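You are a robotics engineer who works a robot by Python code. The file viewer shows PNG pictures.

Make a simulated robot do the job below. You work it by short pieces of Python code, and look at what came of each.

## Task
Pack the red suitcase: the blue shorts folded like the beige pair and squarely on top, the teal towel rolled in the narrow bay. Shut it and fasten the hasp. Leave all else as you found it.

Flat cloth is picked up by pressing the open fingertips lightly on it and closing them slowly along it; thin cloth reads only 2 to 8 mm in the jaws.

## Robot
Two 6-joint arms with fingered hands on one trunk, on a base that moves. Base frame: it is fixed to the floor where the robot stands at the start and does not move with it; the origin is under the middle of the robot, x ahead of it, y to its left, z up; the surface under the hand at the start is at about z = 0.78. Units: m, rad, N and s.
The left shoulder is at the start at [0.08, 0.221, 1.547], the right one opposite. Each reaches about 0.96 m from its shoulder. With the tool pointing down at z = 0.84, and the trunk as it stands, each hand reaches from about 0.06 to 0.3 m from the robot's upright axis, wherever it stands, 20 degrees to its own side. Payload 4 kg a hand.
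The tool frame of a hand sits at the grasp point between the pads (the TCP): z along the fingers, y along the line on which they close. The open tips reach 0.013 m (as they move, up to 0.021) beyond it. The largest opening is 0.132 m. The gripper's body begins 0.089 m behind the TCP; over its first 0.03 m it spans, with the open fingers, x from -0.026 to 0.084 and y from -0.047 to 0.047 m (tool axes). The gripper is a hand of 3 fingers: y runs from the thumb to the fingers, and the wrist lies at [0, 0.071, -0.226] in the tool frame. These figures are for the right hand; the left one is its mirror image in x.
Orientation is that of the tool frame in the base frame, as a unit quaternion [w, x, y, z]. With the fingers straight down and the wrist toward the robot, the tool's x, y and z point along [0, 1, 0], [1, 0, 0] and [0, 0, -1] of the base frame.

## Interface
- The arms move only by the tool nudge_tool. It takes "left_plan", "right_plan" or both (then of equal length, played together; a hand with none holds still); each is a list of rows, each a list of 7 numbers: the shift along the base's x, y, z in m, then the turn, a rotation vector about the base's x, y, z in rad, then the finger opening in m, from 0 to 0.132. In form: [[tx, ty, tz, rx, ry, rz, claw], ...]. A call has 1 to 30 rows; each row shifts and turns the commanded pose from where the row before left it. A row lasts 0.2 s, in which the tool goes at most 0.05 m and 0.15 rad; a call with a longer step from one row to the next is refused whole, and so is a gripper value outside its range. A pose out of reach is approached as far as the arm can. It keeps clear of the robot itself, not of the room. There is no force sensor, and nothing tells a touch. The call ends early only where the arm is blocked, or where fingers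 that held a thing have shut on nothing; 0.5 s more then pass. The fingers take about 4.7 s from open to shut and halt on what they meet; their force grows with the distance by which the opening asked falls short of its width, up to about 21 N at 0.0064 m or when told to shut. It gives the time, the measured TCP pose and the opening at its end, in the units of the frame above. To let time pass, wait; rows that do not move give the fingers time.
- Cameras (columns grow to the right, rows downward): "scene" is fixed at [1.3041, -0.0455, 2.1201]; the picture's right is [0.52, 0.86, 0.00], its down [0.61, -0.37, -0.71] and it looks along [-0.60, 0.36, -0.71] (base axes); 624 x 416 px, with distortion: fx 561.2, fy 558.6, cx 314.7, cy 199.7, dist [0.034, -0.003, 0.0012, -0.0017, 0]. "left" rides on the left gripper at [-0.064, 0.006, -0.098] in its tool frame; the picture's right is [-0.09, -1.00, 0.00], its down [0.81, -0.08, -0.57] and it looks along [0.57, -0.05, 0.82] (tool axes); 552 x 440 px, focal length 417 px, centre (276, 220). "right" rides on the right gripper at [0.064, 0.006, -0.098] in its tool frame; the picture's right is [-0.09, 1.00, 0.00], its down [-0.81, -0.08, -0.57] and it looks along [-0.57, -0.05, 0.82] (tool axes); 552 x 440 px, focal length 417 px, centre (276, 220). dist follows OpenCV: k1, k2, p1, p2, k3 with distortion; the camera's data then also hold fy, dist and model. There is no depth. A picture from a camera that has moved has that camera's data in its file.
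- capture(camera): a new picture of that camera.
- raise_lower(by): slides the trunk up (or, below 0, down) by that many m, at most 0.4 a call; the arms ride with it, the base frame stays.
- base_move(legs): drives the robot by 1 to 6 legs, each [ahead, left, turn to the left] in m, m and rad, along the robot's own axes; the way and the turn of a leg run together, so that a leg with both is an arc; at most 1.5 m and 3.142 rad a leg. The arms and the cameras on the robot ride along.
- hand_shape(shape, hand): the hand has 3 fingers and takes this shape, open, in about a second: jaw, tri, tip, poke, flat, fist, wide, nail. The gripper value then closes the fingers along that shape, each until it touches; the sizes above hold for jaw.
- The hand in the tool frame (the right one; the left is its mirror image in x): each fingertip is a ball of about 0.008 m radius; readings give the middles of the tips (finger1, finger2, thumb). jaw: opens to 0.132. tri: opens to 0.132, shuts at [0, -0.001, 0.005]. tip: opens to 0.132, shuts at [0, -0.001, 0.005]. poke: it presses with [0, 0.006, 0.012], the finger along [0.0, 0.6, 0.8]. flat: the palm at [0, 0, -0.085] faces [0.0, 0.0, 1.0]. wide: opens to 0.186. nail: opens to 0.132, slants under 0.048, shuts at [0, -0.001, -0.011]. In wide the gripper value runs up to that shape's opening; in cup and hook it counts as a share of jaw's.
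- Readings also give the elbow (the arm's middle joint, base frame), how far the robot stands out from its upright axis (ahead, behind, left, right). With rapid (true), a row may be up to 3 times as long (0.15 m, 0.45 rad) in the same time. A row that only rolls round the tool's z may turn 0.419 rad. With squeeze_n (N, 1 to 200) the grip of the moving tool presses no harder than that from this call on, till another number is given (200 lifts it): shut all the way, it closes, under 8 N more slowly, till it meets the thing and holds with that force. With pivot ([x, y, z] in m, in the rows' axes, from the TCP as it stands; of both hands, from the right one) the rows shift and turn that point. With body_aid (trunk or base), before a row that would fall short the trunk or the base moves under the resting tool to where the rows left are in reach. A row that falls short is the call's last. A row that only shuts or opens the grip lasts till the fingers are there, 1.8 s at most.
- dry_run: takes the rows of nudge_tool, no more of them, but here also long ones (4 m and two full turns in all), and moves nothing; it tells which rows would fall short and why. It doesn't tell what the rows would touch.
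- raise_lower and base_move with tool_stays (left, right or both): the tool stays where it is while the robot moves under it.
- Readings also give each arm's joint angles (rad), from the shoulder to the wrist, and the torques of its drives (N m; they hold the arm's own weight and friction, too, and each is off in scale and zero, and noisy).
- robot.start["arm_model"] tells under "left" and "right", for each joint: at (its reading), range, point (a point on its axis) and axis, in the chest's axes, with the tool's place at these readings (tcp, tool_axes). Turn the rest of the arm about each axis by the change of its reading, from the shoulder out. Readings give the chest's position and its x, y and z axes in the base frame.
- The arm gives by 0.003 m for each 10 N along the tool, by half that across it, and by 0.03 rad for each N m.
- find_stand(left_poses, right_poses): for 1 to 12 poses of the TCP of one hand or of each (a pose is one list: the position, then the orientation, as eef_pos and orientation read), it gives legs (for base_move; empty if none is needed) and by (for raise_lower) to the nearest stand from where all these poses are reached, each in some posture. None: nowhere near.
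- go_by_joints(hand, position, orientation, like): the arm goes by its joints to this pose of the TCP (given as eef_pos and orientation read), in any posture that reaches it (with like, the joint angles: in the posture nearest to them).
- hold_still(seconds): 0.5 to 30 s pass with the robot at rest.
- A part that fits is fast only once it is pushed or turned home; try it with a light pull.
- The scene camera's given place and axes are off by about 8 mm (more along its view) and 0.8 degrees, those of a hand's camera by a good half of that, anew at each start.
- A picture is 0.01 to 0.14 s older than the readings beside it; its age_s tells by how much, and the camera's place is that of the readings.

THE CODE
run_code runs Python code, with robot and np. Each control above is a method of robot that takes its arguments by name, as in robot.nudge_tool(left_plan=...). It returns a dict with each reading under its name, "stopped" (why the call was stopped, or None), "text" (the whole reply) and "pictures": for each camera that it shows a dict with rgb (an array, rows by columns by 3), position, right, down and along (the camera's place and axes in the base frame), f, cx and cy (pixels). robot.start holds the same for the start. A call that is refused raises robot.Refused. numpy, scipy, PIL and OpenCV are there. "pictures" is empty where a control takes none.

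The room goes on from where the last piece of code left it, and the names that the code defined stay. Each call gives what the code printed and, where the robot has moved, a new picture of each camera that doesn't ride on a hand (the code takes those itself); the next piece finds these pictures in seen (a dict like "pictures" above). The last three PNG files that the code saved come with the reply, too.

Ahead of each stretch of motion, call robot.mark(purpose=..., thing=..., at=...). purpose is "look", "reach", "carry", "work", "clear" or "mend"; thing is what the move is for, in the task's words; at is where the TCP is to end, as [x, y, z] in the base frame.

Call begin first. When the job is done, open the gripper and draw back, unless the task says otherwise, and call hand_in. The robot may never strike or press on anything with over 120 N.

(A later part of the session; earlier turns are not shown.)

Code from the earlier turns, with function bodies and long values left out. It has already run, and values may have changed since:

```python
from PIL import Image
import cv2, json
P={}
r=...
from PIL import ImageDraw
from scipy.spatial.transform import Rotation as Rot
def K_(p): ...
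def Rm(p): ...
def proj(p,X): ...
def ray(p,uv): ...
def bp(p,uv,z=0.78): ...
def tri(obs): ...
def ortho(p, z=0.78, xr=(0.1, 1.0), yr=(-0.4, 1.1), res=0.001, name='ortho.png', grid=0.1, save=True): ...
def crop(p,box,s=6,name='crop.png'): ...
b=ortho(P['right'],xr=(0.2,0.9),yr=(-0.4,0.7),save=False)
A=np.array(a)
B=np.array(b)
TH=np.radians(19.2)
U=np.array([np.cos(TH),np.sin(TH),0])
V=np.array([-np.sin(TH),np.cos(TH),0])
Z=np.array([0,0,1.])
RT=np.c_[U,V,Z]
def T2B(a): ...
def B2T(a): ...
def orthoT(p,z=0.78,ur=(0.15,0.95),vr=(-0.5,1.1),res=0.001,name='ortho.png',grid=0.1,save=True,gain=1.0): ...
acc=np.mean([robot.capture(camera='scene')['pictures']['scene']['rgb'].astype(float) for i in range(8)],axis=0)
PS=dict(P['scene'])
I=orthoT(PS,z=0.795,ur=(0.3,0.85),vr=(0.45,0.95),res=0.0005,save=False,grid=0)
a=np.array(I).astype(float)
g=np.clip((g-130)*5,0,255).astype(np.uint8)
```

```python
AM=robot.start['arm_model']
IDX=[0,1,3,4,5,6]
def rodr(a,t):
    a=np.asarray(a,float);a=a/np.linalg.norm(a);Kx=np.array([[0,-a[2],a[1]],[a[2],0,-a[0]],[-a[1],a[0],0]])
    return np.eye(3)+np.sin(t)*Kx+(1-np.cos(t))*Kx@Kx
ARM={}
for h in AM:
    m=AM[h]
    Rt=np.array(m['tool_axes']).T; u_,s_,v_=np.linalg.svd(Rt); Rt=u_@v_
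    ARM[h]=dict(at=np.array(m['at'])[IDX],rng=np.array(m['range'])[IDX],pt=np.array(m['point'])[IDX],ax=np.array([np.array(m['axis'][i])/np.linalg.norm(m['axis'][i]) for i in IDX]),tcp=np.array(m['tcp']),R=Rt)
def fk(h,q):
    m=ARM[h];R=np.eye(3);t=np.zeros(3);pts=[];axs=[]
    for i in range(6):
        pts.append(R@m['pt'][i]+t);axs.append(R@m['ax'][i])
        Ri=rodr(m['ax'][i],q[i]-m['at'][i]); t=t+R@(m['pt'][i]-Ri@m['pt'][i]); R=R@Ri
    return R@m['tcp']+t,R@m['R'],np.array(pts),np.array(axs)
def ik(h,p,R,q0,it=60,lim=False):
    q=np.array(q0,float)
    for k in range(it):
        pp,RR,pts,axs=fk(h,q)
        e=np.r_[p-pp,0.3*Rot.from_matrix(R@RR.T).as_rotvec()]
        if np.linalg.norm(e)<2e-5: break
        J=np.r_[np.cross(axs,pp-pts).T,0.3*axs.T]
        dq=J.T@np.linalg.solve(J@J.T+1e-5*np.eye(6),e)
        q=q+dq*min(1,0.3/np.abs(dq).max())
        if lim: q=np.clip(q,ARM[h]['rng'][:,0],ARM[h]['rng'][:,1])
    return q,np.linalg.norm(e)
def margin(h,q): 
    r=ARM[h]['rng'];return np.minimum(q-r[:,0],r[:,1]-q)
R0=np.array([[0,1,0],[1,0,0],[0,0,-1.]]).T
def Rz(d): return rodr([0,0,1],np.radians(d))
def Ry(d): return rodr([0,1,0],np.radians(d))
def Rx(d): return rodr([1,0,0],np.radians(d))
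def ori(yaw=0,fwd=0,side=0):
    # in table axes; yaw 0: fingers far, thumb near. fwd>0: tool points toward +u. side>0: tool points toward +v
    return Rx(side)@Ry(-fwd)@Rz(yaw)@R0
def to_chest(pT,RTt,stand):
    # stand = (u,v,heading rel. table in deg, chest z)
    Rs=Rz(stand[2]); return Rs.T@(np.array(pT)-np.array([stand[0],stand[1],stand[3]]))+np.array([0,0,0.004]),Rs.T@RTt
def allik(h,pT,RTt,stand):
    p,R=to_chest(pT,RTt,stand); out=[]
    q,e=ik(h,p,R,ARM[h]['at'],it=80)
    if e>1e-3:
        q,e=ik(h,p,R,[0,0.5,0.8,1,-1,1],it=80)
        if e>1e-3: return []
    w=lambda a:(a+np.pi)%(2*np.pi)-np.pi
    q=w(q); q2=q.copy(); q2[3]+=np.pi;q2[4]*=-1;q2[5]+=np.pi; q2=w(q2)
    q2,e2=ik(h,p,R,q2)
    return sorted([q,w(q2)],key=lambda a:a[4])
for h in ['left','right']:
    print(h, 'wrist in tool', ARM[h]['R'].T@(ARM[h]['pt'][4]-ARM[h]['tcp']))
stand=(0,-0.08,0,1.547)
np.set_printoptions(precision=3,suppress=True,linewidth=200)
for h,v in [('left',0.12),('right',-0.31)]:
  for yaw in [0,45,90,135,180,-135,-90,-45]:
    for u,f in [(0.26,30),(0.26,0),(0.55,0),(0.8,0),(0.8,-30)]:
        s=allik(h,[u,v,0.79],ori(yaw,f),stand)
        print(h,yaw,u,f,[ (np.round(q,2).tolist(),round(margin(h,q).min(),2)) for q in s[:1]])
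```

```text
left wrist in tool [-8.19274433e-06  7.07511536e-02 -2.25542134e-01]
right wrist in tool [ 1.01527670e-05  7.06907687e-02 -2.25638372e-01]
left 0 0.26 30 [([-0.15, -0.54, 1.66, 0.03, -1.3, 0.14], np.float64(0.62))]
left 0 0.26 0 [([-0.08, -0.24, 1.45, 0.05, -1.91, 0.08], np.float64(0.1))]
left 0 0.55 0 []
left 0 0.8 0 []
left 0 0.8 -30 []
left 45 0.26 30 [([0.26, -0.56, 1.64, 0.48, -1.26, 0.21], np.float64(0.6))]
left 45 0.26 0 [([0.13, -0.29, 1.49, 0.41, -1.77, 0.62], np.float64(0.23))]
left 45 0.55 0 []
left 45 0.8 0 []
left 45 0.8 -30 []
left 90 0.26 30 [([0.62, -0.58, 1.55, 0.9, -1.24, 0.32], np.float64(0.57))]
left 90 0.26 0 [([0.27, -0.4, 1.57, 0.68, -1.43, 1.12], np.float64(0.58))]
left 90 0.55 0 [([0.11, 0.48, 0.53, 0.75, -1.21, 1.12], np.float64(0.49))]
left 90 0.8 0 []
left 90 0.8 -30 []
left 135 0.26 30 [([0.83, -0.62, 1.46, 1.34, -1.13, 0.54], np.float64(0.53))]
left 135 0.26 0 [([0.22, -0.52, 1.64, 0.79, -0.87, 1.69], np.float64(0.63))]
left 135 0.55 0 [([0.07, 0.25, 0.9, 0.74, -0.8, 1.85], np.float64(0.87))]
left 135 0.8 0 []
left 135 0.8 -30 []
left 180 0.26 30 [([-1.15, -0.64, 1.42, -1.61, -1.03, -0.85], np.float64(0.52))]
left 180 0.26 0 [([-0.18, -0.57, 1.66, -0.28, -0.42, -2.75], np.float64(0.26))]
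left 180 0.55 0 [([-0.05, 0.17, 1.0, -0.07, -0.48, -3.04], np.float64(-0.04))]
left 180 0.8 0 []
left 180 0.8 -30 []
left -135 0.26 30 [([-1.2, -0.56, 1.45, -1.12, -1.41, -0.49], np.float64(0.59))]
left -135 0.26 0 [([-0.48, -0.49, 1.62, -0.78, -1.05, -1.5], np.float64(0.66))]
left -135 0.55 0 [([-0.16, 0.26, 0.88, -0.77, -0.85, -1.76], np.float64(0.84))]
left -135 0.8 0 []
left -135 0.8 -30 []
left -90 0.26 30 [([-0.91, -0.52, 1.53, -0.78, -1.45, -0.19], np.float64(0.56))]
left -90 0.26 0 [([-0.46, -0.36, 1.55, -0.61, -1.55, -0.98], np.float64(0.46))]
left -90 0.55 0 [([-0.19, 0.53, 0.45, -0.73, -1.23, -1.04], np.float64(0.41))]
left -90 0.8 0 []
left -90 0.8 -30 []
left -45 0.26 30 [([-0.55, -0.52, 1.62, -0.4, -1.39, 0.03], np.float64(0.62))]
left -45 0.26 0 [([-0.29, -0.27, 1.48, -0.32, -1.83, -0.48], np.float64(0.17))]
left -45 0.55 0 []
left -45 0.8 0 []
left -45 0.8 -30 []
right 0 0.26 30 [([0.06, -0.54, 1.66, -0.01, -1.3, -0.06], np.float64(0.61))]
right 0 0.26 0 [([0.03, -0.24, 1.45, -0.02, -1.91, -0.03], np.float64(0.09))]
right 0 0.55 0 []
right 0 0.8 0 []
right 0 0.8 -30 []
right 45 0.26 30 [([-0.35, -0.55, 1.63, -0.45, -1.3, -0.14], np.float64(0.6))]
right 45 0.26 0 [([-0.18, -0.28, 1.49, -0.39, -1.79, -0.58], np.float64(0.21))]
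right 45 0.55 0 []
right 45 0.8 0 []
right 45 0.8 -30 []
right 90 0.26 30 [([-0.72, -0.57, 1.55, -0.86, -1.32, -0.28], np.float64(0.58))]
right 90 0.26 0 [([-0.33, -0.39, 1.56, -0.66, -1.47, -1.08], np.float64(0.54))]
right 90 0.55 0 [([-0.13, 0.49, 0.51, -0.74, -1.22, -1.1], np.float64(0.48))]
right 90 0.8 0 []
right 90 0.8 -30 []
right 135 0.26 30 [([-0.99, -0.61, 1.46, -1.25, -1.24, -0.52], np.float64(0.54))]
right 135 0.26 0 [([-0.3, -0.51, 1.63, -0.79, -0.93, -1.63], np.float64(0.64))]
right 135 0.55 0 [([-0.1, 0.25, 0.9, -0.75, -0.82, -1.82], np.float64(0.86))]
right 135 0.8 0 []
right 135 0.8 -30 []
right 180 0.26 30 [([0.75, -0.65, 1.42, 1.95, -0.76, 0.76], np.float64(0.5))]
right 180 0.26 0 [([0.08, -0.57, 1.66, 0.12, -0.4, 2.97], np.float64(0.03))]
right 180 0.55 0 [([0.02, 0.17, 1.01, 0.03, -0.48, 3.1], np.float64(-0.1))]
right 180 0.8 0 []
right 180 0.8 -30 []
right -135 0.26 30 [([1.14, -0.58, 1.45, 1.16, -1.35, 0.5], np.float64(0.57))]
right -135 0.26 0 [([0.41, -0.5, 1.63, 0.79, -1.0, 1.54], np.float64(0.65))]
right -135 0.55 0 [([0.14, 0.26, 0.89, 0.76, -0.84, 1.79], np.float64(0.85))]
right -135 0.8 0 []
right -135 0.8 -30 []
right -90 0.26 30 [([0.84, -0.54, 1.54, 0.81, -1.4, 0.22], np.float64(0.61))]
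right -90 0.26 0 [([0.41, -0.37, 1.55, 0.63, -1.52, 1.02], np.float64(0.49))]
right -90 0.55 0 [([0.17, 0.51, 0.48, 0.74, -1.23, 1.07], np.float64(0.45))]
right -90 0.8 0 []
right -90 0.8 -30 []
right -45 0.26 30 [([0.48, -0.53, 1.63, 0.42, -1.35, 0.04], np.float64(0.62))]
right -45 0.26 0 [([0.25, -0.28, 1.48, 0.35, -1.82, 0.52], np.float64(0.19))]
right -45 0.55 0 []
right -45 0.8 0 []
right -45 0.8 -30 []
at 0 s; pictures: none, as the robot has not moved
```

```python
S=P['scene']
for n,uv in dict(near_hem_out=(598,763),near_hem_in=(790,909),far_hem_in=(845,950),far_hem_out=(1085,1128),crotch=(672,1066),tab_nr=(100,1142),tab_nl=(1052,402),tab_fl=(1516,634)).items():
    print(n,B2T(bp(S,[(np.array(uv)+.5)/3-.5],0.782))[0])
for n,uv in dict(kick1=(400,560),kick2=(912,230),kick3=(1860,680),leg=(1362,1018),base=(275,935)).items():
    print(n,B2T(bp(S,[(np.array(uv)+.5)/3-.5],0.0))[0])
for n,uv in dict(far_hem_in=(655,132),near_hem_in=(955,62),hem=(100,267)).items():
    print('L',n,B2T(bp(P['left'],[(np.array(uv)+.5)/2-.5],0.784))[0])
for n,uv in dict(waist_corner=(135,391),band=(55,297),side=(0,268),backedge=(1030,0),frontdip=(635,103),seam=(500,8),tabend=(120,566),tabend2=(1100,200)).items():
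    print('R',n,B2T(bp(P['right'],[(np.array(uv)+.5)/2-.5],0.784))[0])
def evalpose(h,p,R,stand,q0=None):
    pc,Rc=to_chest(p,R,stand)
    if q0 is None:
        s=allik(h,p,R,stand)
        if not s: return None
        q=s[0]
    else:
        q,e=ik(h,pc,Rc,q0)
        if e>1e-3: return None
    return q
for zc in [1.25,1.3,1.35,1.4]:
  for hd in [-19,0]:
    print('z',zc,'hd',hd)
    for h,p,y,f,u0 in [('left',[0.25,0.125,0.795],165,0,-0.17),('right',[0.37,-0.31,0.795],178,0,-0.17),('left',[0.85,0.125,0.80],165,0,0.04),('left',[0.89,0.125,0.80],165,10,0.04),('right',[0.73,-0.31,0.80],178,0,0.04),('right',[0.77,-0.31,0.80],178,5,0.04)]:
        st=(u0,-0.22,hd,zc);q=evalpose(h,p,ori(y,f),st)
        print('  ',h,p,None if q is None else (q,round(margin(h,q).min(),2),fk(h,q)[2][2]))
```

```text
near_hem_out [0.244 0.145 0.782]
near_hem_in [0.517 0.14  0.782]
far_hem_in [0.588 0.14  0.782]
far_hem_out [0.864 0.139 0.782]
crotch [ 0.551 -0.044  0.782]
tab_nr [ 0.232 -0.396  0.782]
tab_nl [0.242 0.914 0.782]
tab_fl [0.881 0.913 0.782]
kick1 [-0.957  0.6    0.   ]
kick2 [-0.952  2.021  0.   ]
kick3 [1.175 1.991 0.   ]
leg [0.86  0.883 0.   ]
base [-0.444 -0.015  0.   ]
L far_hem_in [0.589 0.141 0.784]
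L near_hem_in [0.524 0.142 0.784]
L hem [0.727 0.14  0.784]
R waist_corner [ 0.353 -0.337  0.784]
R band [ 0.354 -0.296  0.784]
R side [ 0.345 -0.281  0.784]
R backedge [ 0.662 -0.339  0.784]
R frontdip [ 0.554 -0.319  0.784]
R seam [ 0.529 -0.28   0.784]
R tabend [ 0.288 -0.403  0.784]
R tabend2 [ 0.676 -0.407  0.784]
z 1.25 hd -19
   left [0.25, 0.125, 0.795] (array([ 1.043, -0.193,  2.322,  0.561, -1.672,  2.359]), np.float64(0.24), array([ 0.059,  0.19 , -0.375]))
   right [0.37, -0.31, 0.795] (array([-0.634,  0.357,  1.652, -0.219, -1.348, -2.829]), np.float64(0.17), array([ 0.21 , -0.123, -0.337]))
   left [0.85, 0.125, 0.8] (array([ 0.624,  0.745,  1.016,  0.375, -1.17 ,  2.546]), np.float64(0.46), array([ 0.305,  0.385, -0.249]))
   left [0.89, 0.125, 0.8] (array([ 0.623,  0.748,  0.965,  0.468, -0.971,  2.456]), np.float64(0.55), array([ 0.306,  0.385, -0.248]))
   right [0.73, -0.31, 0.8] (array([-0.564,  0.791,  0.931, -0.196, -1.053, -2.836]), np.float64(0.17), array([ 0.324, -0.065, -0.236]))
   right [0.77, -0.31, 0.8] (array([-0.557,  0.882,  0.738, -0.236, -0.869, -2.799]), np.float64(0.2), array([ 0.342, -0.056, -0.208]))
z 1.25 hd 0
   left [0.25, 0.125, 0.795] (array([ 0.479, -0.097,  2.23 ,  0.448, -1.581,  2.535]), np.float64(0.34), array([ 0.077,  0.221, -0.376]))
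   right [0.37, -0.31, 0.795] (array([-0.328,  0.167,  1.921, -0.232, -1.431, -2.825]), np.float64(0.18), array([ 0.171, -0.189, -0.363]))
   left [0.85, 0.125, 0.8] (array([ 0.212,  1.053,  0.421,  0.392, -0.875,  2.509]), np.float64(0.39), array([ 0.412,  0.292, -0.151]))
   left [0.89, 0.125, 0.8] None
   right [0.73, -0.31, 0.8] (array([-0.242,  0.54 ,  1.375, -0.186, -1.244, -2.867]), np.float64(0.14), array([ 0.295, -0.168, -0.301]))
   right [0.77, -0.31, 0.8] (array([-0.233,  0.593,  1.263, -0.209, -1.101, -2.852]), np.float64(0.15), array([ 0.31 , -0.166, -0.289]))
z 1.3 hd -19
   left [0.25, 0.125, 0.795] (array([ 1.044, -0.247,  2.212,  0.559, -1.534,  2.272]), np.float64(0.35), array([ 0.048,  0.173, -0.373]))
   right [0.37, -0.31, 0.795] (array([-0.634,  0.322,  1.554, -0.228, -1.218, -2.798]), np.float64(0.2), array([ 0.2  , -0.13 , -0.343]))
   left [0.85, 0.125, 0.8] (array([ 0.624,  0.743,  0.874,  0.402, -1.037,  2.485]), np.float64(0.52), array([ 0.304,  0.384, -0.249]))
   left [0.89, 0.125, 0.8] (array([ 0.623,  0.757,  0.803,  0.525, -0.836,  2.363]), np.float64(0.64), array([ 0.307,  0.386, -0.245]))
   right [0.73, -0.31, 0.8] (array([-0.564,  0.798,  0.773, -0.216, -0.905, -2.799]), np.float64(0.2), array([ 0.325, -0.064, -0.233]))
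   right [0.77, -0.31, 0.8] (array([-0.557,  0.935,  0.489, -0.289, -0.679, -2.726]), np.float64(0.28), array([ 0.351, -0.05 , -0.191]))
z 1.3 hd 0
   left [0.25, 0.125, 0.795] (array([ 0.479, -0.15 ,  2.125,  0.452, -1.439,  2.466]), np.float64(0.44), array([ 0.06 ,  0.212, -0.376]))
   right [0.37, -0.31, 0.795] (array([-0.329,  0.123,  1.824, -0.24 , -1.293, -2.791]), np.float64(0.21), array([ 0.155, -0.195, -0.367]))
   left [0.85, 0.125, 0.8] None
   left [0.89, 0.125, 0.8] None
   right [0.73, -0.31, 0.8] (array([-0.242,  0.514,  1.269, -0.197, -1.116, -2.84 ]), np.float64(0.16), array([ 0.287, -0.169, -0.307]))
   right [0.77, -0.31, 0.8] (array([-0.233,  0.576,  1.146, -0.226, -0.97 , -2.818]), np.float64(0.18), array([ 0.305, -0.167, -0.293]))
z 1.35 hd -19
   left [0.25, 0.125, 0.795] (array([ 1.044, -0.277,  2.088,  0.567, -1.404,  2.189]), np.float64(0.48), array([ 0.043,  0.163, -0.371]))
   right [0.37, -0.31, 0.795] (array([-0.634,  0.304,  1.433, -0.242, -1.083, -2.763]), np.float64(0.24), array([ 0.196, -0.134, -0.346]))
   left [0.85, 0.125, 0.8] (array([ 0.624,  0.781,  0.656,  0.455, -0.874,  2.394]), np.float64(0.61), array([ 0.312,  0.39 , -0.238]))
   left [0.89, 0.125, 0.8] (array([ 0.623,  0.823,  0.529,  0.649, -0.663,  2.194]), np.float64(0.49), array([ 0.32 ,  0.396, -0.226]))
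   right [0.73, -0.31, 0.8] (array([-0.564,  0.866,  0.493, -0.265, -0.7  , -2.729]), np.float64(0.27), array([ 0.338, -0.056, -0.213]))
   right [0.77, -0.31, 0.8] None
z 1.35 hd 0
   left [0.25, 0.125, 0.795] (array([ 0.479, -0.18 ,  2.004,  0.466, -1.303,  2.398]), np.float64(0.56), array([ 0.05 ,  0.206, -0.375]))
   right [0.37, -0.31, 0.795] (array([-0.329,  0.097,  1.708, -0.252, -1.155, -2.754]), np.float64(0.25), array([ 0.146, -0.198, -0.369]))
   left [0.85, 0.125, 0.8] None
   left [0.89, 0.125, 0.8] None
   right [0.73, -0.31, 0.8] (array([-0.242,  0.509,  1.133, -0.214, -0.977, -2.806]), np.float64(0.2), array([ 0.285, -0.17 , -0.308]))
   right [0.77, -0.31, 0.8] (array([-0.233,  1.324, -0.569, -1.62 , -0.186, -1.327]), np.float64(-0.6), array([ 0.438, -0.136, -0.053]))
z 1.4 hd -19
   left [0.25, 0.125, 0.795] (array([ 1.045, -0.285,  1.949,  0.586, -1.281,  2.107]), np.float64(0.62), array([ 0.042,  0.161, -0.37 ]))
   right [0.37, -0.31, 0.795] (array([-0.635,  0.306,  1.285, -0.265, -0.941, -2.719]), np.float64(0.28), array([ 0.196, -0.133, -0.345]))
   left [0.85, 0.125, 0.8] None
   left [0.89, 0.125, 0.8] None
   right [0.73, -0.31, 0.8] None
   right [0.77, -0.31, 0.8] None
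z 1.4 hd 0
   left [0.25, 0.125, 0.795] (array([ 0.479, -0.19 ,  1.867,  0.489, -1.173,  2.326]), np.float64(0.68), array([ 0.046,  0.205, -0.375]))
   right [0.37, -0.31, 0.795] (array([-0.329,  0.09 ,  1.571, -0.272, -1.016, -2.712]), np.float64(0.29), array([ 0.144, -0.199, -0.37 ]))
   left [0.85, 0.125, 0.8] None
   left [0.89, 0.125, 0.8] None
   right [0.73, -0.31, 0.8] (array([-0.242,  0.53 ,  0.952, -0.242, -0.821, -2.76 ]), np.float64(0.24), array([ 0.292, -0.168, -0.303]))
   right [0.77, -0.31, 0.8] (array([-0.233,  0.622,  0.773, -0.309, -0.654, -2.699]), np.float64(0.3), array([ 0.318, -0.164, -0.281]))
at 0 s; pictures: none, as the robot has not moved
```

```python
LAST={'r':robot.start}
def q2R(q): return Rot.from_quat([q[1],q[2],q[3],q[0]]).as_matrix()
def R2q(R): x=Rot.from_matrix(R).as_quat(); return [x[3],x[0],x[1],x[2]]
def poseT(h,r=None):
    r=r or LAST['r']; return B2T(r[h+'_eef_pos']), RT.T@q2R(r[h+'_orientation'])
def standT(r=None):
    r=r or LAST['r']; c=B2T(r['chest position']); ax=np.array(r['chest axes'])
    return (c[0],c[1],np.degrees(np.arctan2(ax[0][1],ax[0][0])-TH),c[2])
def qnow(h): return np.array(LAST['r'][h+'_joint angles'])[IDX]
CMD={}
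def sync(hands=('left','right'),gap=False):
    for h in hands:
        p,R=poseT(h); g=LAST['r'][h+'_finger_gap'] if (gap or h not in CMD) else CMD[h][2]
        CMD[h]=(p,R,g)
sync()
def show(r=None):
    r=r or LAST['r']
    print('t',r['t'],'stopped',r['stopped'],'stand',np.round(standT(r),3))
    for h in ['left','right']:
        p,R=poseT(h,r)
        print(h,np.round(p,4),'err',np.round(p-CMD[h][0],4),'rot',np.round(Rot.from_matrix(R@CMD[h][1].T).as_rotvec(),3),'gap',r[h+'_finger_gap'],'tips',r[h+'_fingertips'])
        print('    q',r[h+'_joint angles'],'tau',r[h+'_joint torques'])
def upd(r):
    LAST['r']=r; return r
def slerp(Ra,Rb,s): return Rot.from_rotvec(s*Rot.from_matrix(Rb@Ra.T).as_rotvec()).as_matrix()@Ra
def rows_from(h,path):
    p,R,g=CMD[h];rows=[]
    for p2,R2,g2 in path:
        rows.append([*T2B(np.array(p2)-p),*T2B(Rot.from_matrix(R2@R.T).as_rotvec()),float(np.clip(g2,0,0.186))]); p,R=np.array(p2,float),R2
    return [[float(x) for x in r_] for r_ in rows]
def ease(n,k=0.25):
    # trapezoid speed profile, n samples in (0,1]
    t=(np.arange(n)+0.5)/n; w=np.minimum(1,np.minimum(t,1-t)/k+0.15); return np.cumsum(w)/w.sum()
def line(a,b,n,e=True):
    ss=ease(n) if e else (np.arange(n)+1)/n
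    return [(np.array(a[0])*(1-s)+np.array(b[0])*s,slerp(a[1],b[1],s),a[2]*(1-s)+b[2]*s) for s in ss]
def check(h,path,stand=None,q0=None,verbose=False):
    stand=stand or standT(); q=qnow(h) if q0 is None else q0; worst=(9,None);qs=[];mj=0
    for i,(p,R,g) in enumerate(path):
        pc,Rc=to_chest(p,R,stand); q2,e=ik(h,pc,Rc,q); mj=max(mj,np.abs(q2-q).max()); q=q2; m=margin(h,q); qs.append(q)
        if e>1e-3: print(h,'row',i,'unreachable',round(e,4))
        if m.min()<worst[0]: worst=(round(m.min(),2),i,int(m.argmin()))
        if verbose: print(i,np.round(p,3),np.round(q,2))
    print(h,'worst margin (rad,row,joint)',worst,'max joint step',round(mj,2),'end q',np.round(q,2)); return qs
def run(left=None,right=None,dry=False,quiet=False,**kw):
    args={}
    for h,path in (('left',left),('right',right)):
        if path is not None:
            args[h+'_plan']=rows_from(h,path)
            a=np.array(args[h+'_plan']); 
            if dry: print(h,'rows',len(a),'max step',np.linalg.norm(a[:,:3],axis=1).max().round(4),np.linalg.norm(a[:,3:6],axis=1).max().round(3))
    if dry:
        r=robot.dry_run(**args); print(r['text']); return r
    r=upd(robot.nudge_tool(**args,**kw))
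    for h,path in (('left',left),('right',right)):
        if path is not None: CMD[h]=(np.array(path[-1][0],float),path[-1][1],path[-1][2])
    if r['stopped']: print('STOPPED',r['stopped'],r['text'][:600])
    if not quiet: show()
    return r
def base_to(u,v,hd=None,**kw):
    x,y,th=LAST['r']['robot x, y, heading']; tgt=T2B([u,v,0]); d=Rz(-np.degrees(th))@(tgt-np.array([x,y,0]))
    turn=0 if hd is None else np.radians(hd)+TH-th
    return [float(d[0]),float(d[1]),float(turn)]
def mark(purpose,thing,pT): robot.mark(purpose=purpose,thing=thing,at=[float(x) for x in T2B(pT)])
SHOTS={}
def snap(tag,cams=('left','right'),s=2,save=True):
    for c in cams:
        p=robot.capture(camera=c)['pictures'][c]; p=dict(p)
        if c!='scene': p['tool']=poseT(c); p['tips']=LAST['r'][c+'_fingertips']
        SHOTS[tag+c[0]]=p
        if save:
            im=Image.fromarray(p['rgb']); k=3 if c=='scene' else s
            im.resize((im.width*k,im.height*k),Image.LANCZOS).save(f'{tag}_{c}.png')
snap('s0',('left','right','scene'),save=False)
mark('reach','blue shorts',[0.27,0.12,0.80])
leg=base_to(-0.17,-0.22); print(leg)
r=upd(robot.base_move(legs=[leg])); sync(); show(); print(r['text'])
snap('s1')
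```

```text
[-0.0921564447987631, -0.2630781065074079, 0.0]
t 6.3 stopped stopped in leg 1: the robot was blocked (the scanner: something stands in the base's way); the commanded pose is now the measured one stand [ -0.156  -0.211 -19.217   1.547]
left [ 0.453 -0.061  0.879] err [0. 0. 0.] rot [0. 0. 0.] gap 0.132 tips [[-0.0117, 0.0741, 0.0046], [0.0119, 0.0739, 0.0041], [-0.0006, -0.0751, 0.0046]]
    q [0.23, 0.504, 0.0, 0.787, -0.159, -1.97, -0.241] tau [-0.42, 17.86, 0.24, 5.23, -0.17, -0.49, -0.08]
right [ 0.368 -0.523  0.944] err [0. 0. 0.] rot [0. 0. 0.] gap 0.132 tips [[0.0123, 0.0741, 0.0049], [-0.0111, 0.074, 0.0053], [-0.0004, -0.0756, 0.0044]]
    q [-0.168, 0.716, 0.0, 0.618, 0.117, -2.021, 0.18] tau [-0.85, 18.8, 1.78, 7.31, 0.34, -0.72, -0.08]
t: 6.3
left_eef_pos: [0.448, 0.0914, 0.8787]
left_orientation: [-0.001, 0.707, 0.707, -0.002]
left_finger_gap: 0.132
left_shape: jaw
left_fingertips: [[-0.0117, 0.0741, 0.0046], [0.0119, 0.0739, 0.0041], [-0.0006, -0.0751, 0.0046]]
left_joint angles: [0.23, 0.504, 0.0, 0.787, -0.159, -1.97, -0.241]
left_joint torques: [-0.42, 17.86, 0.24, 5.23, -0.17, -0.49, -0.08]
left_elbow: [0.206, 0.018, 1.237]
right_eef_pos: [0.5197, -0.3731, 0.9442]
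right_orientation: [0.0, 0.707, 0.707, -0.001]
right_finger_gap: 0.132
right_shape: jaw
right_fingertips: [[0.0123, 0.0741, 0.0049], [-0.0111, 0.074, 0.0053], [-0.0004, -0.0756, 0.0044]]
right_joint angles: [-0.168, 0.716, 0.0, 0.618, 0.117, -2.021, 0.18]
right_joint torques: [-0.85, 18.8, 1.78, 7.31, 0.34, -0.72, -0.08]
right_elbow: [0.268, -0.427, 1.289]
trunk travel left (down, up): [-0.799, 0.041]
robot x, y, heading: [-0.0843, -0.2524, -0.001]
stands out: [0.73, 0.29, 0.39, 0.3]
chest position: [-0.0781, -0.2506, 1.5469]
chest axes: [[1.0, -0.0003, -0.0033], [0.0003, 1.0, -0.0006], [0.0033, 0.0006, 1.0]]
stopped in leg 1: the robot was blocked (the scanner: something stands in the base's way); the commanded pose is now the measured one
at 6 s; pictures: scene, s1_left.png, s1_right.png
```

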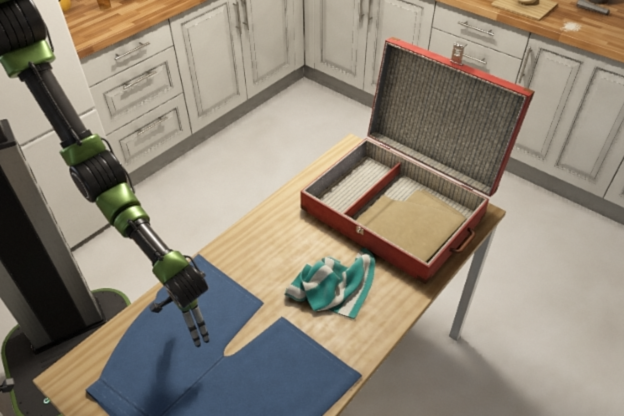

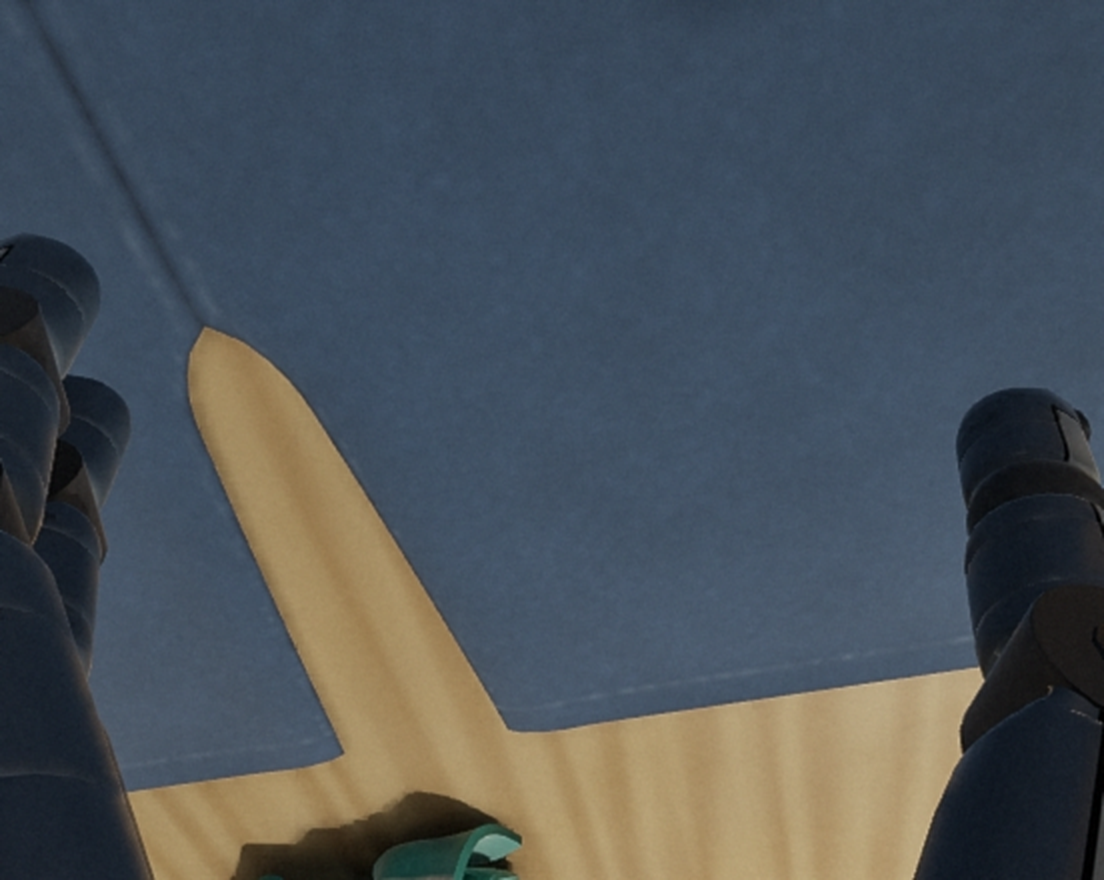

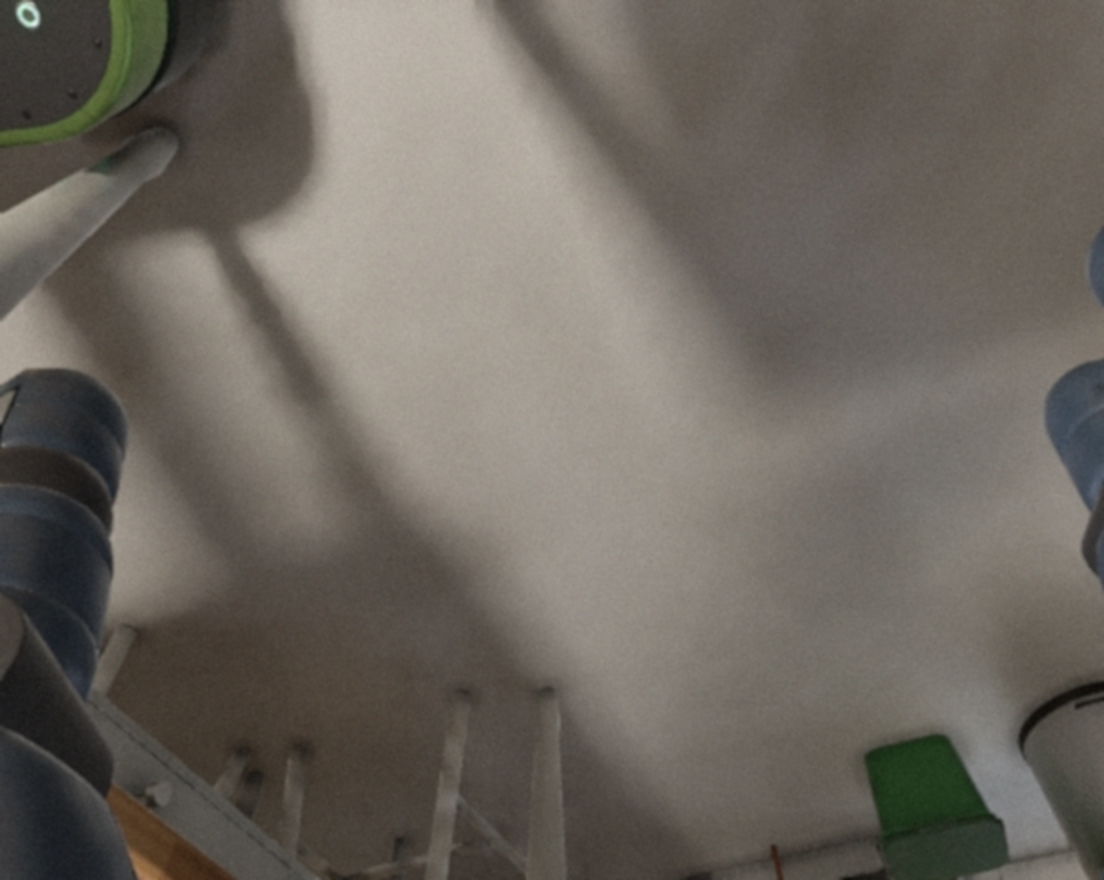

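```python
snap('s1',('scene',),save=False)
pr=SHOTS['s1r']; pl=SHOTS['s1l']; ps=SHOTS['s1s']
h2=lambda uv:(np.array(uv,float)+.5)/2-.5
print('cam',B2T(pr['position']))
print('legfoot',B2T(bp(pr,[h2((160,150))],0.0)))
for z in [0.1,0.2,0.3]:
    print(z,B2T(bp(pr,[h2(a) for a in [(168,5),(160,70),(130,110),(80,135),(0,145)]],z)).round(3).tolist())
crop(ps,(0,240,220,416),6,'c1.png')
# table height
for a,b in [((655,132),(343,752)),((955,62),(510,730))]:
    X,e=tri([(SHOTS['s0l'],h2(a)),(pl,h2(b))]); print(B2T(X),e)
orthoT(ps,name='o_scene.png')
```

```text
cam [ 0.395 -0.464  1.042]
legfoot [[-0.167 -0.536  0.   ]]
0.1 [[-0.011, -0.418, 0.1], [-0.059, -0.463, 0.1], [-0.115, -0.482, 0.1], [-0.183, -0.48, 0.1], [-0.271, -0.452, 0.1]]
0.2 [[0.032, -0.423, 0.2], [-0.01, -0.464, 0.2], [-0.061, -0.48, 0.2], [-0.121, -0.478, 0.2], [-0.2, -0.453, 0.2]]
0.3 [[0.075, -0.428, 0.3], [0.038, -0.464, 0.3], [-0.006, -0.478, 0.3], [-0.06, -0.477, 0.3], [-0.129, -0.454, 0.3]]
[0.589 0.143 0.774] [[-2.3, -1.2], [1.3, 0.6]]
[0.521 0.145 0.774] [[-1.0, -0.5], [0.5, 0.4]]
at 6 s; pictures: c1.png, o_scene.png
```

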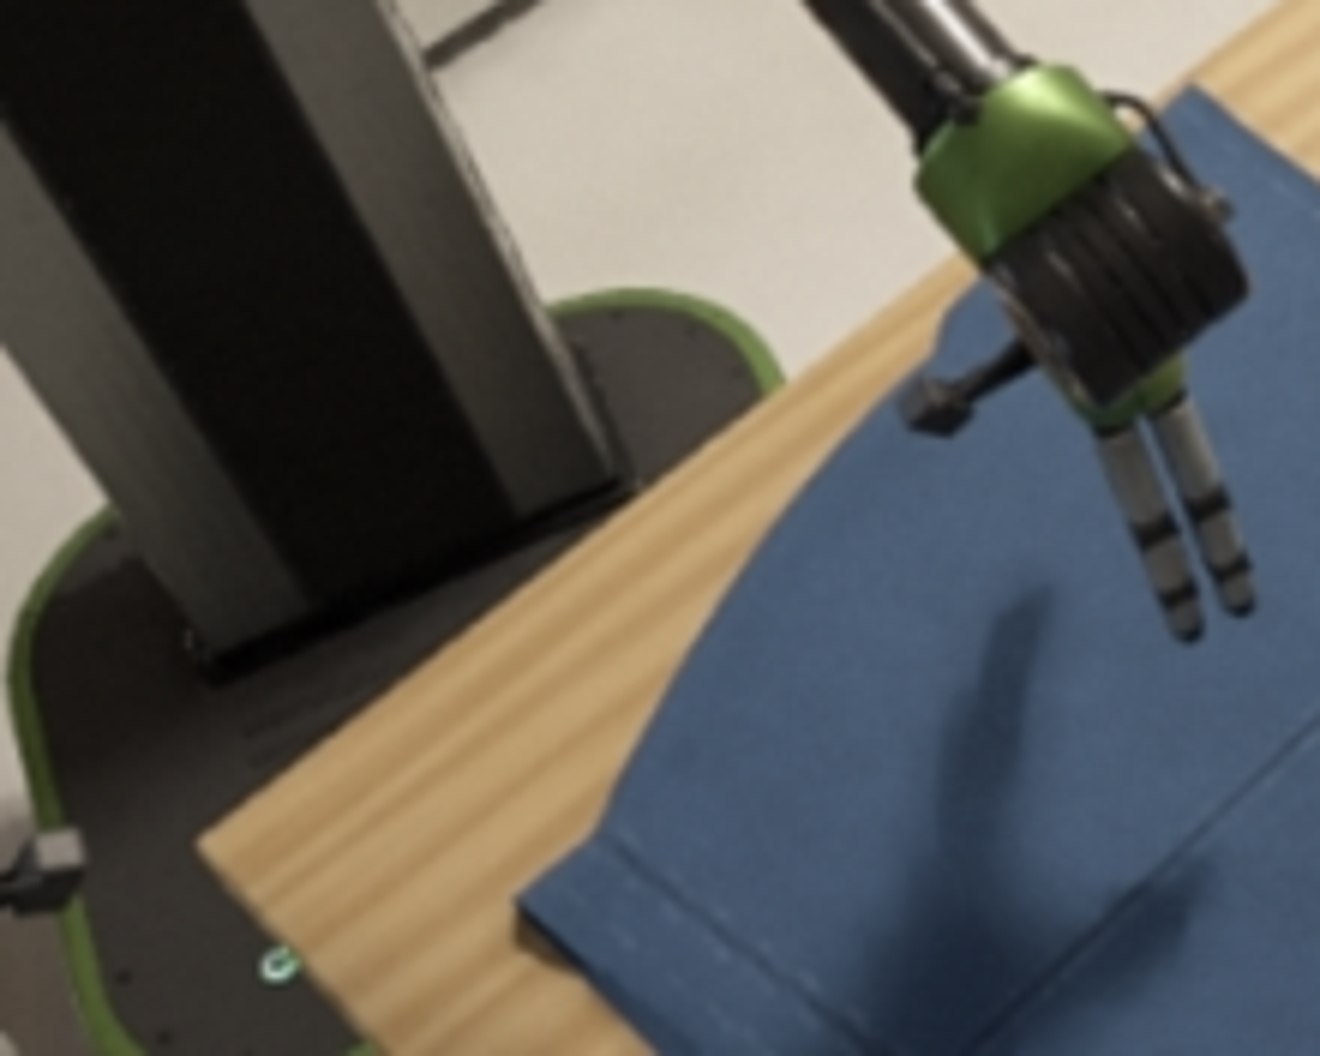

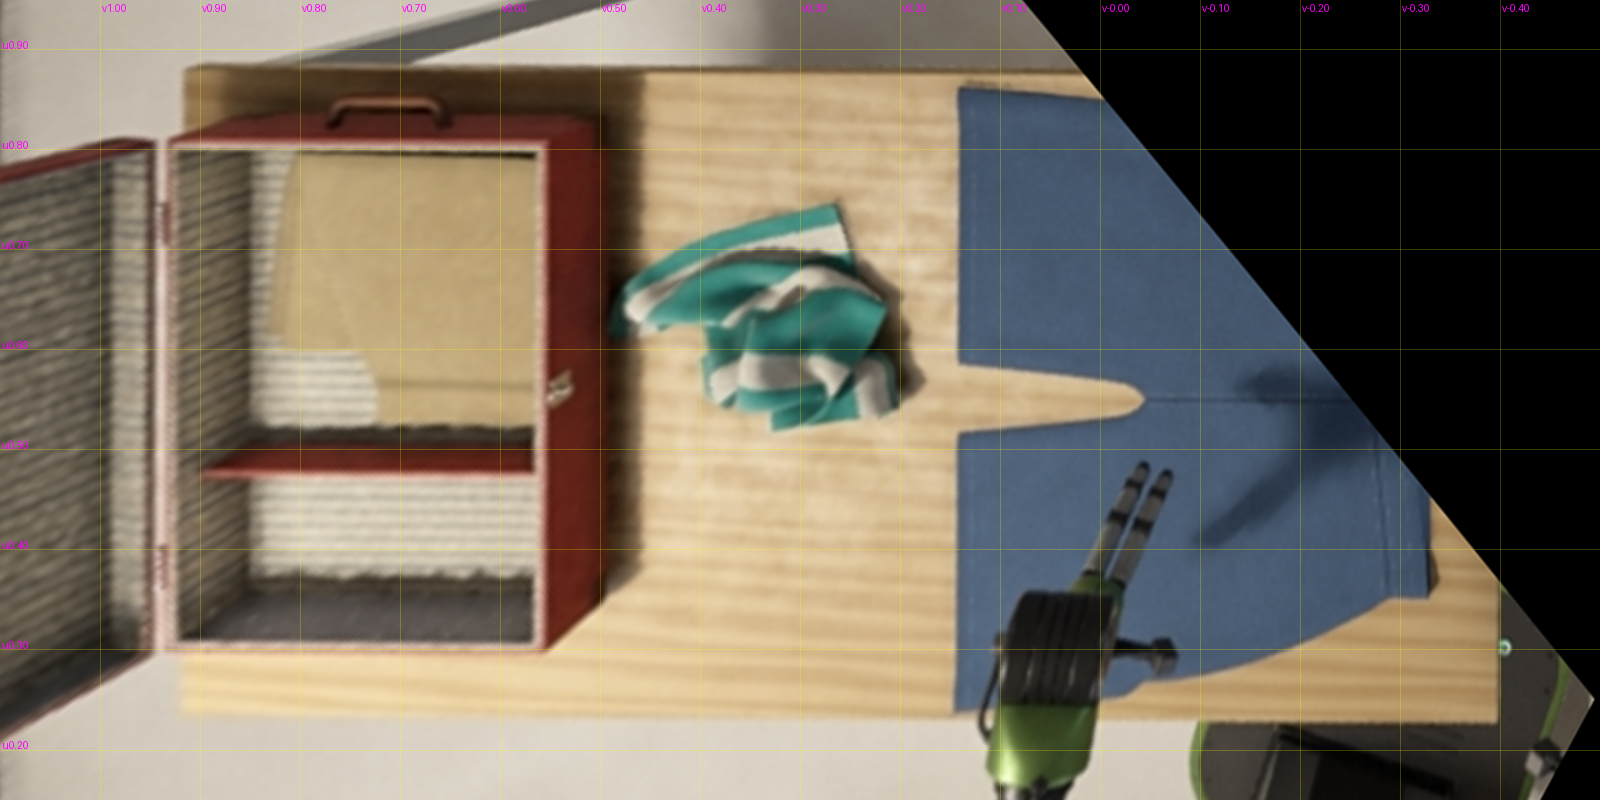

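```python
def yawpath(h,p1,yaw0,yaw1,g1,n,fwd0=0,fwd1=0,side0=0,side1=0,bump=0,g0=None,ps=None):
    p0,R_,gg=CMD[h]; g0=gg if g0 is None else g0
    Rerr=R_@ori(yaw0,fwd0,side0).T; rv=Rot.from_matrix(Rerr).as_rotvec()
    out=[]
    for s in ease(n,0.15):
        sp=s if ps is None else ps(s)
        p=p0*(1-sp)+np.array(p1)*sp+Z*bump*np.sin(np.pi*s)
        R=Rot.from_rotvec(rv*(1-s)).as_matrix()@ori(yaw0+(yaw1-yaw0)*s,fwd0+(fwd1-fwd0)*s,side0+(side1-side0)*s)
        out.append((p,R,g0*(1-s)+g1*s))
    return out
L=yawpath('left',[0.28,0.12,0.88],-19.2,180,0.05,28)
Rr=yawpath('right',[0.389,-0.316,0.88],-19.2,180,0.05,28)
check('left',L);check('right',Rr)
r=run(L,Rr,dry=True)
```

```text
left worst margin (rad,row,joint) (np.float64(-0.04), 4, 4) max joint step 0.12 end q [ 0.93 -0.29  1.77  0.46 -0.93  2.38]
right worst margin (rad,row,joint) (np.float64(-0.0), 0, 4) max joint step 0.16 end q [-0.6   0.35  1.04 -0.26 -0.73 -2.74]
left rows 28 max step 0.01 0.139
right rows 28 max step 0.0087 0.139
left hand would fall short: row 4, 5, 6 (row 4: joint 5 at its end (1 is at the shoulder); short by 0.006 m and 0.07 rad; another posture of the arm reaches the last pose; with body_aid the robot looks for a place from which the rows are in reach)
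left fingertips at the last pose, as now bent (base frame): [[0.15, 0.193, 0.877], [0.158, 0.17, 0.877], [0.295, 0.23, 0.878]]
right fingertips at the last pose, as now bent (base frame): [[0.404, -0.207, 0.876], [0.396, -0.184, 0.876], [0.541, -0.147, 0.877]]
at 6 s; pictures: scene
```

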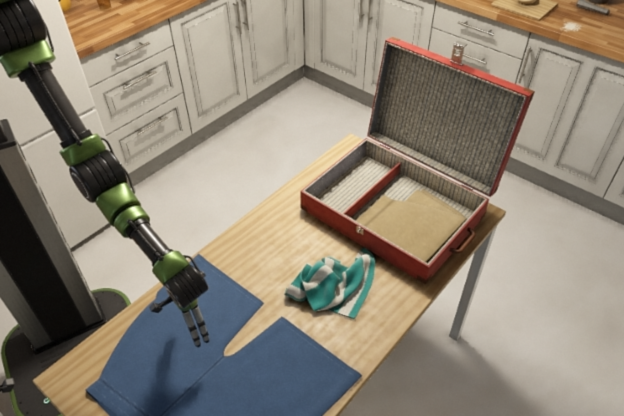

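```python
def addtilt(path,deg,f=lambda s:np.sin(np.pi*min(1,s/0.7))):
    n=len(path); return [(p,Ry(-deg*f((i+1)/n))@R,g) for i,(p,R,g) in enumerate(path)]
L=addtilt(yawpath('left',[0.28,0.12,0.88],-19.2,180,0.05,29),8)
Rr=addtilt(yawpath('right',[0.389,-0.316,0.88],-19.2,180,0.05,29),6)
check('left',L);check('right',Rr)
r=run(L,Rr,dry=True)
if 'fall short' not in r['text']:
    mark('reach','blue shorts',[0.28,0.12,0.795])
    run(L,Rr); snap('h1')
```

```text
left worst margin (rad,row,joint) (np.float64(-0.0), 4, 4) max joint step 0.11 end q [ 0.93 -0.29  1.77  0.46 -0.93  2.38]
right worst margin (rad,row,joint) (np.float64(-0.01), 2, 4) max joint step 0.15 end q [-0.6   0.35  1.04 -0.26 -0.73 -2.74]
left rows 29 max step 0.0097 0.136
right rows 29 max step 0.0084 0.135
every row is in reach
left fingertips at the last pose, as now bent (base frame): [[0.15, 0.192, 0.877], [0.158, 0.169, 0.877], [0.295, 0.229, 0.878]]
right fingertips at the last pose, as now bent (base frame): [[0.403, -0.207, 0.876], [0.395, -0.185, 0.876], [0.539, -0.147, 0.877]]
t 13.3 stopped None stand [ -0.158  -0.21  -19.217   1.547]
left [0.279 0.12  0.881] err [-0.001 -0.     0.001] rot [-0.005  0.004 -0.004] gap 0.0498 tips [[-0.012, 0.0327, 0.0053], [0.0127, 0.0323, 0.0045], [-0.0006, -0.0336, 0.0045]]
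    q [0.93, -0.291, 0.0, 1.772, 0.471, -0.934, 2.367] tau [-0.03, 2.78, -0.04, 7.15, 0.36, 0.52, -0.07]
right [ 0.387 -0.316  0.881] err [-0.003 -0.     0.001] rot [-0.002 -0.001  0.   ] gap 0.0502 tips [[0.0114, 0.0335, 0.0048], [-0.0119, 0.0322, 0.0049], [-0.0002, -0.0336, 0.0041]]
    q [-0.602, 0.335, 0.0, 1.056, -0.258, -0.726, -2.74] tau [-1.3, 13.26, 1.75, 8.53, 0.17, 0.17, -0.13]
at 13 s; pictures: scene, h1_left.png, h1_right.png
```

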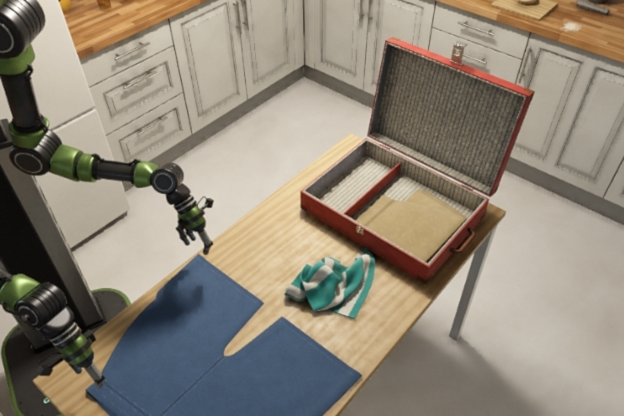

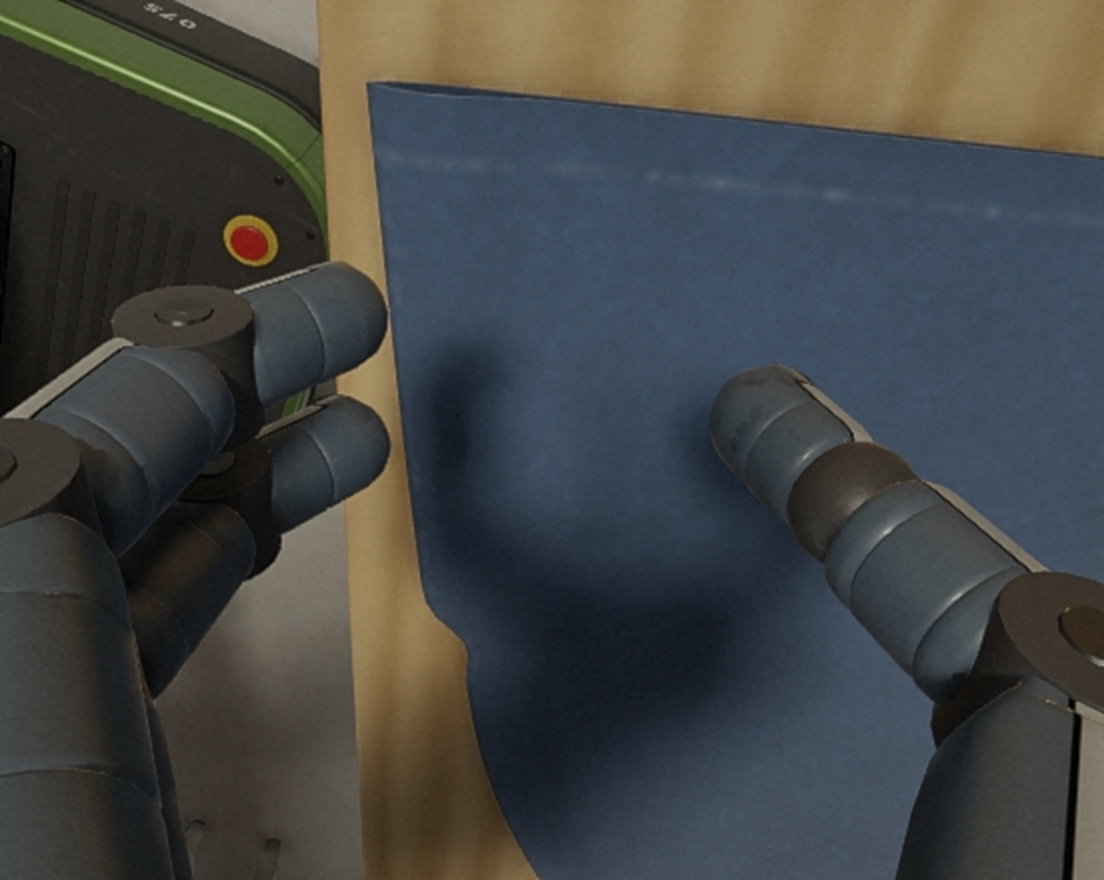

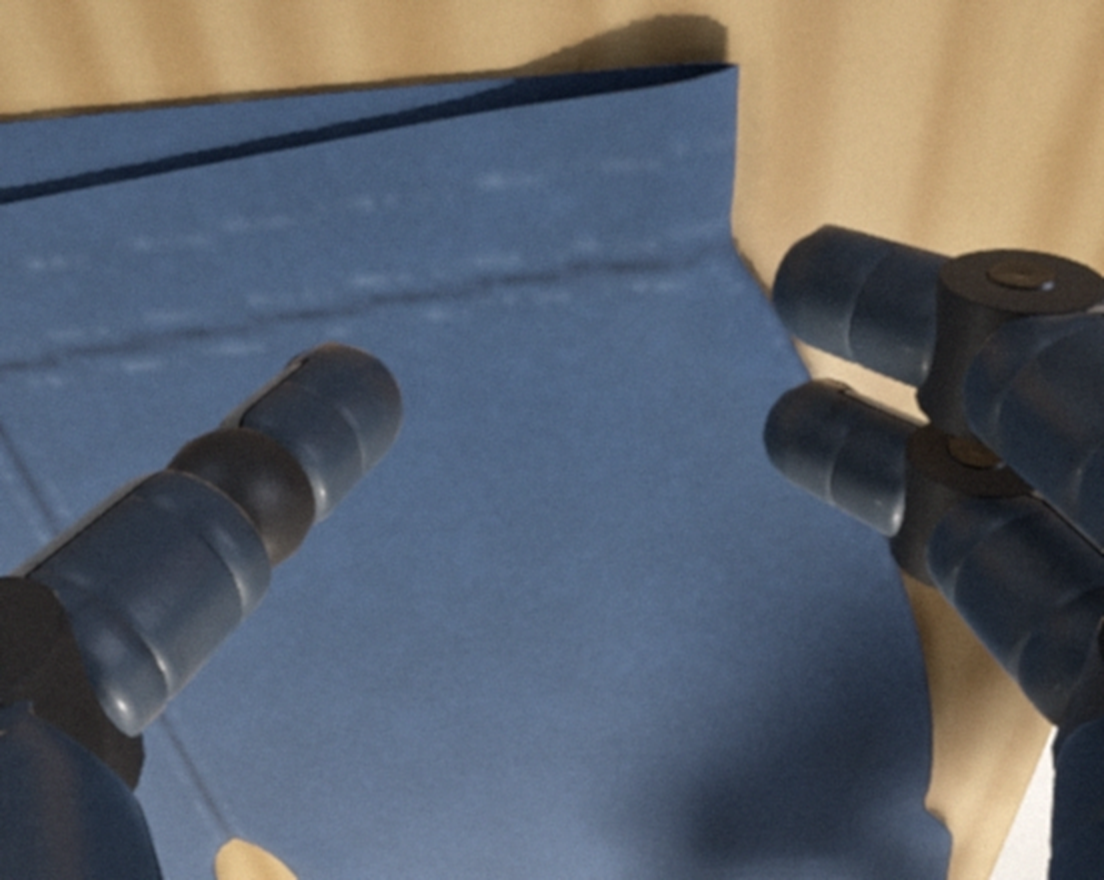

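```python
def overlay(p,pts=(),s=2,name='ov.png',tips=True):
    im=Image.fromarray(p['rgb']).resize((p['rgb'].shape[1]*s,p['rgb'].shape[0]*s),Image.LANCZOS); d=ImageDraw.Draw(im)
    if tips and 'tool' in p:
        tp,tR=p['tool']
        for t in p['tips']:
            X=T2B(tp+tR@np.array(t)); uv=(proj(p,X)[0]+.5)*s-.5; r=0.008*p['f']/((X-p['position'])@p['along'])*s
            d.ellipse([uv[0]-r,uv[1]-r,uv[0]+r,uv[1]+r],outline=(255,0,0))
    for X in pts:
        uv=(proj(p,T2B(X))[0]+.5)*s-.5; d.line([uv[0]-6,uv[1],uv[0]+6,uv[1]],fill=(255,255,0)); d.line([uv[0],uv[1]-6,uv[0],uv[1]+6],fill=(255,255,0))
    im.save(name)
def under(p,z):
    tp,tR=p['tool']; return [np.r_[(tp+tR@np.array(t))[:2],z] for t in p['tips']]
overlay(SHOTS['h1l'],under(SHOTS['h1l'],0.778),name='ovl.png');overlay(SHOTS['h1r'],under(SHOTS['h1r'],0.778),name='ovr.png')
def triT(*obs):
    X,e=tri([(SHOTS[k],h2(uv) if k[-1]!='s' else np.array(uv,float)) for k,uv in obs]); print(B2T(X).round(4),e); return B2T(X)
triT(('s1l',(205,327)),('h1r',(235,838)))
triT(('s0r',(135,391)),('h1r',(738,66)))
triT(('s0r',(55,297)),('h1r',(732,232)))
triT(('h1l',(468,652)),('h1r',(926,803)))
for z in [0.774,0.78]:
    print(B2T(bp(SHOTS['h1l'],[h2((368,82)),h2((425,595)),h2((1100,156)),h2((318,0)),h2((360,800))],z)).round(4).tolist())
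    print(B2T(bp(SHOTS['h1r'],[h2((738,66)),h2((732,232)),h2((0,122)),h2((0,200))],z)).round(4).tolist())
```

```text
[ 0.548 -0.049  0.784] [[-0.2, 0.1], [0.2, -0.1]]
[ 0.344 -0.338  0.775] [[-2.8, -0.5], [-2.9, -3.2]]
[ 0.343 -0.297  0.772] [[-1.8, -0.2], [-1.5, -1.5]]
[ 0.261 -0.049  0.783] [[-4.0, 1.2], [-3.9, -0.3]]
[[0.2344, 0.1364, 0.774], [0.2475, -0.0302, 0.774], [0.4099, 0.1353, 0.774], [0.2241, 0.1524, 0.774], [0.2195, -0.1591, 0.774]]
[[0.3426, -0.3366, 0.774], [0.3428, -0.2972, 0.774], [0.5159, -0.3403, 0.774], [0.5247, -0.3223, 0.774]]
[[0.2355, 0.1378, 0.78], [0.2483, -0.0239, 0.78], [0.4059, 0.1367, 0.78], [0.2255, 0.1533, 0.78], [0.2211, -0.149, 0.78]]
[[0.3437, -0.3379, 0.78], [0.3439, -0.2996, 0.78], [0.5119, -0.3415, 0.78], [0.5205, -0.324, 0.78]]
at 13 s; pictures: ovl.png, ovr.png
```

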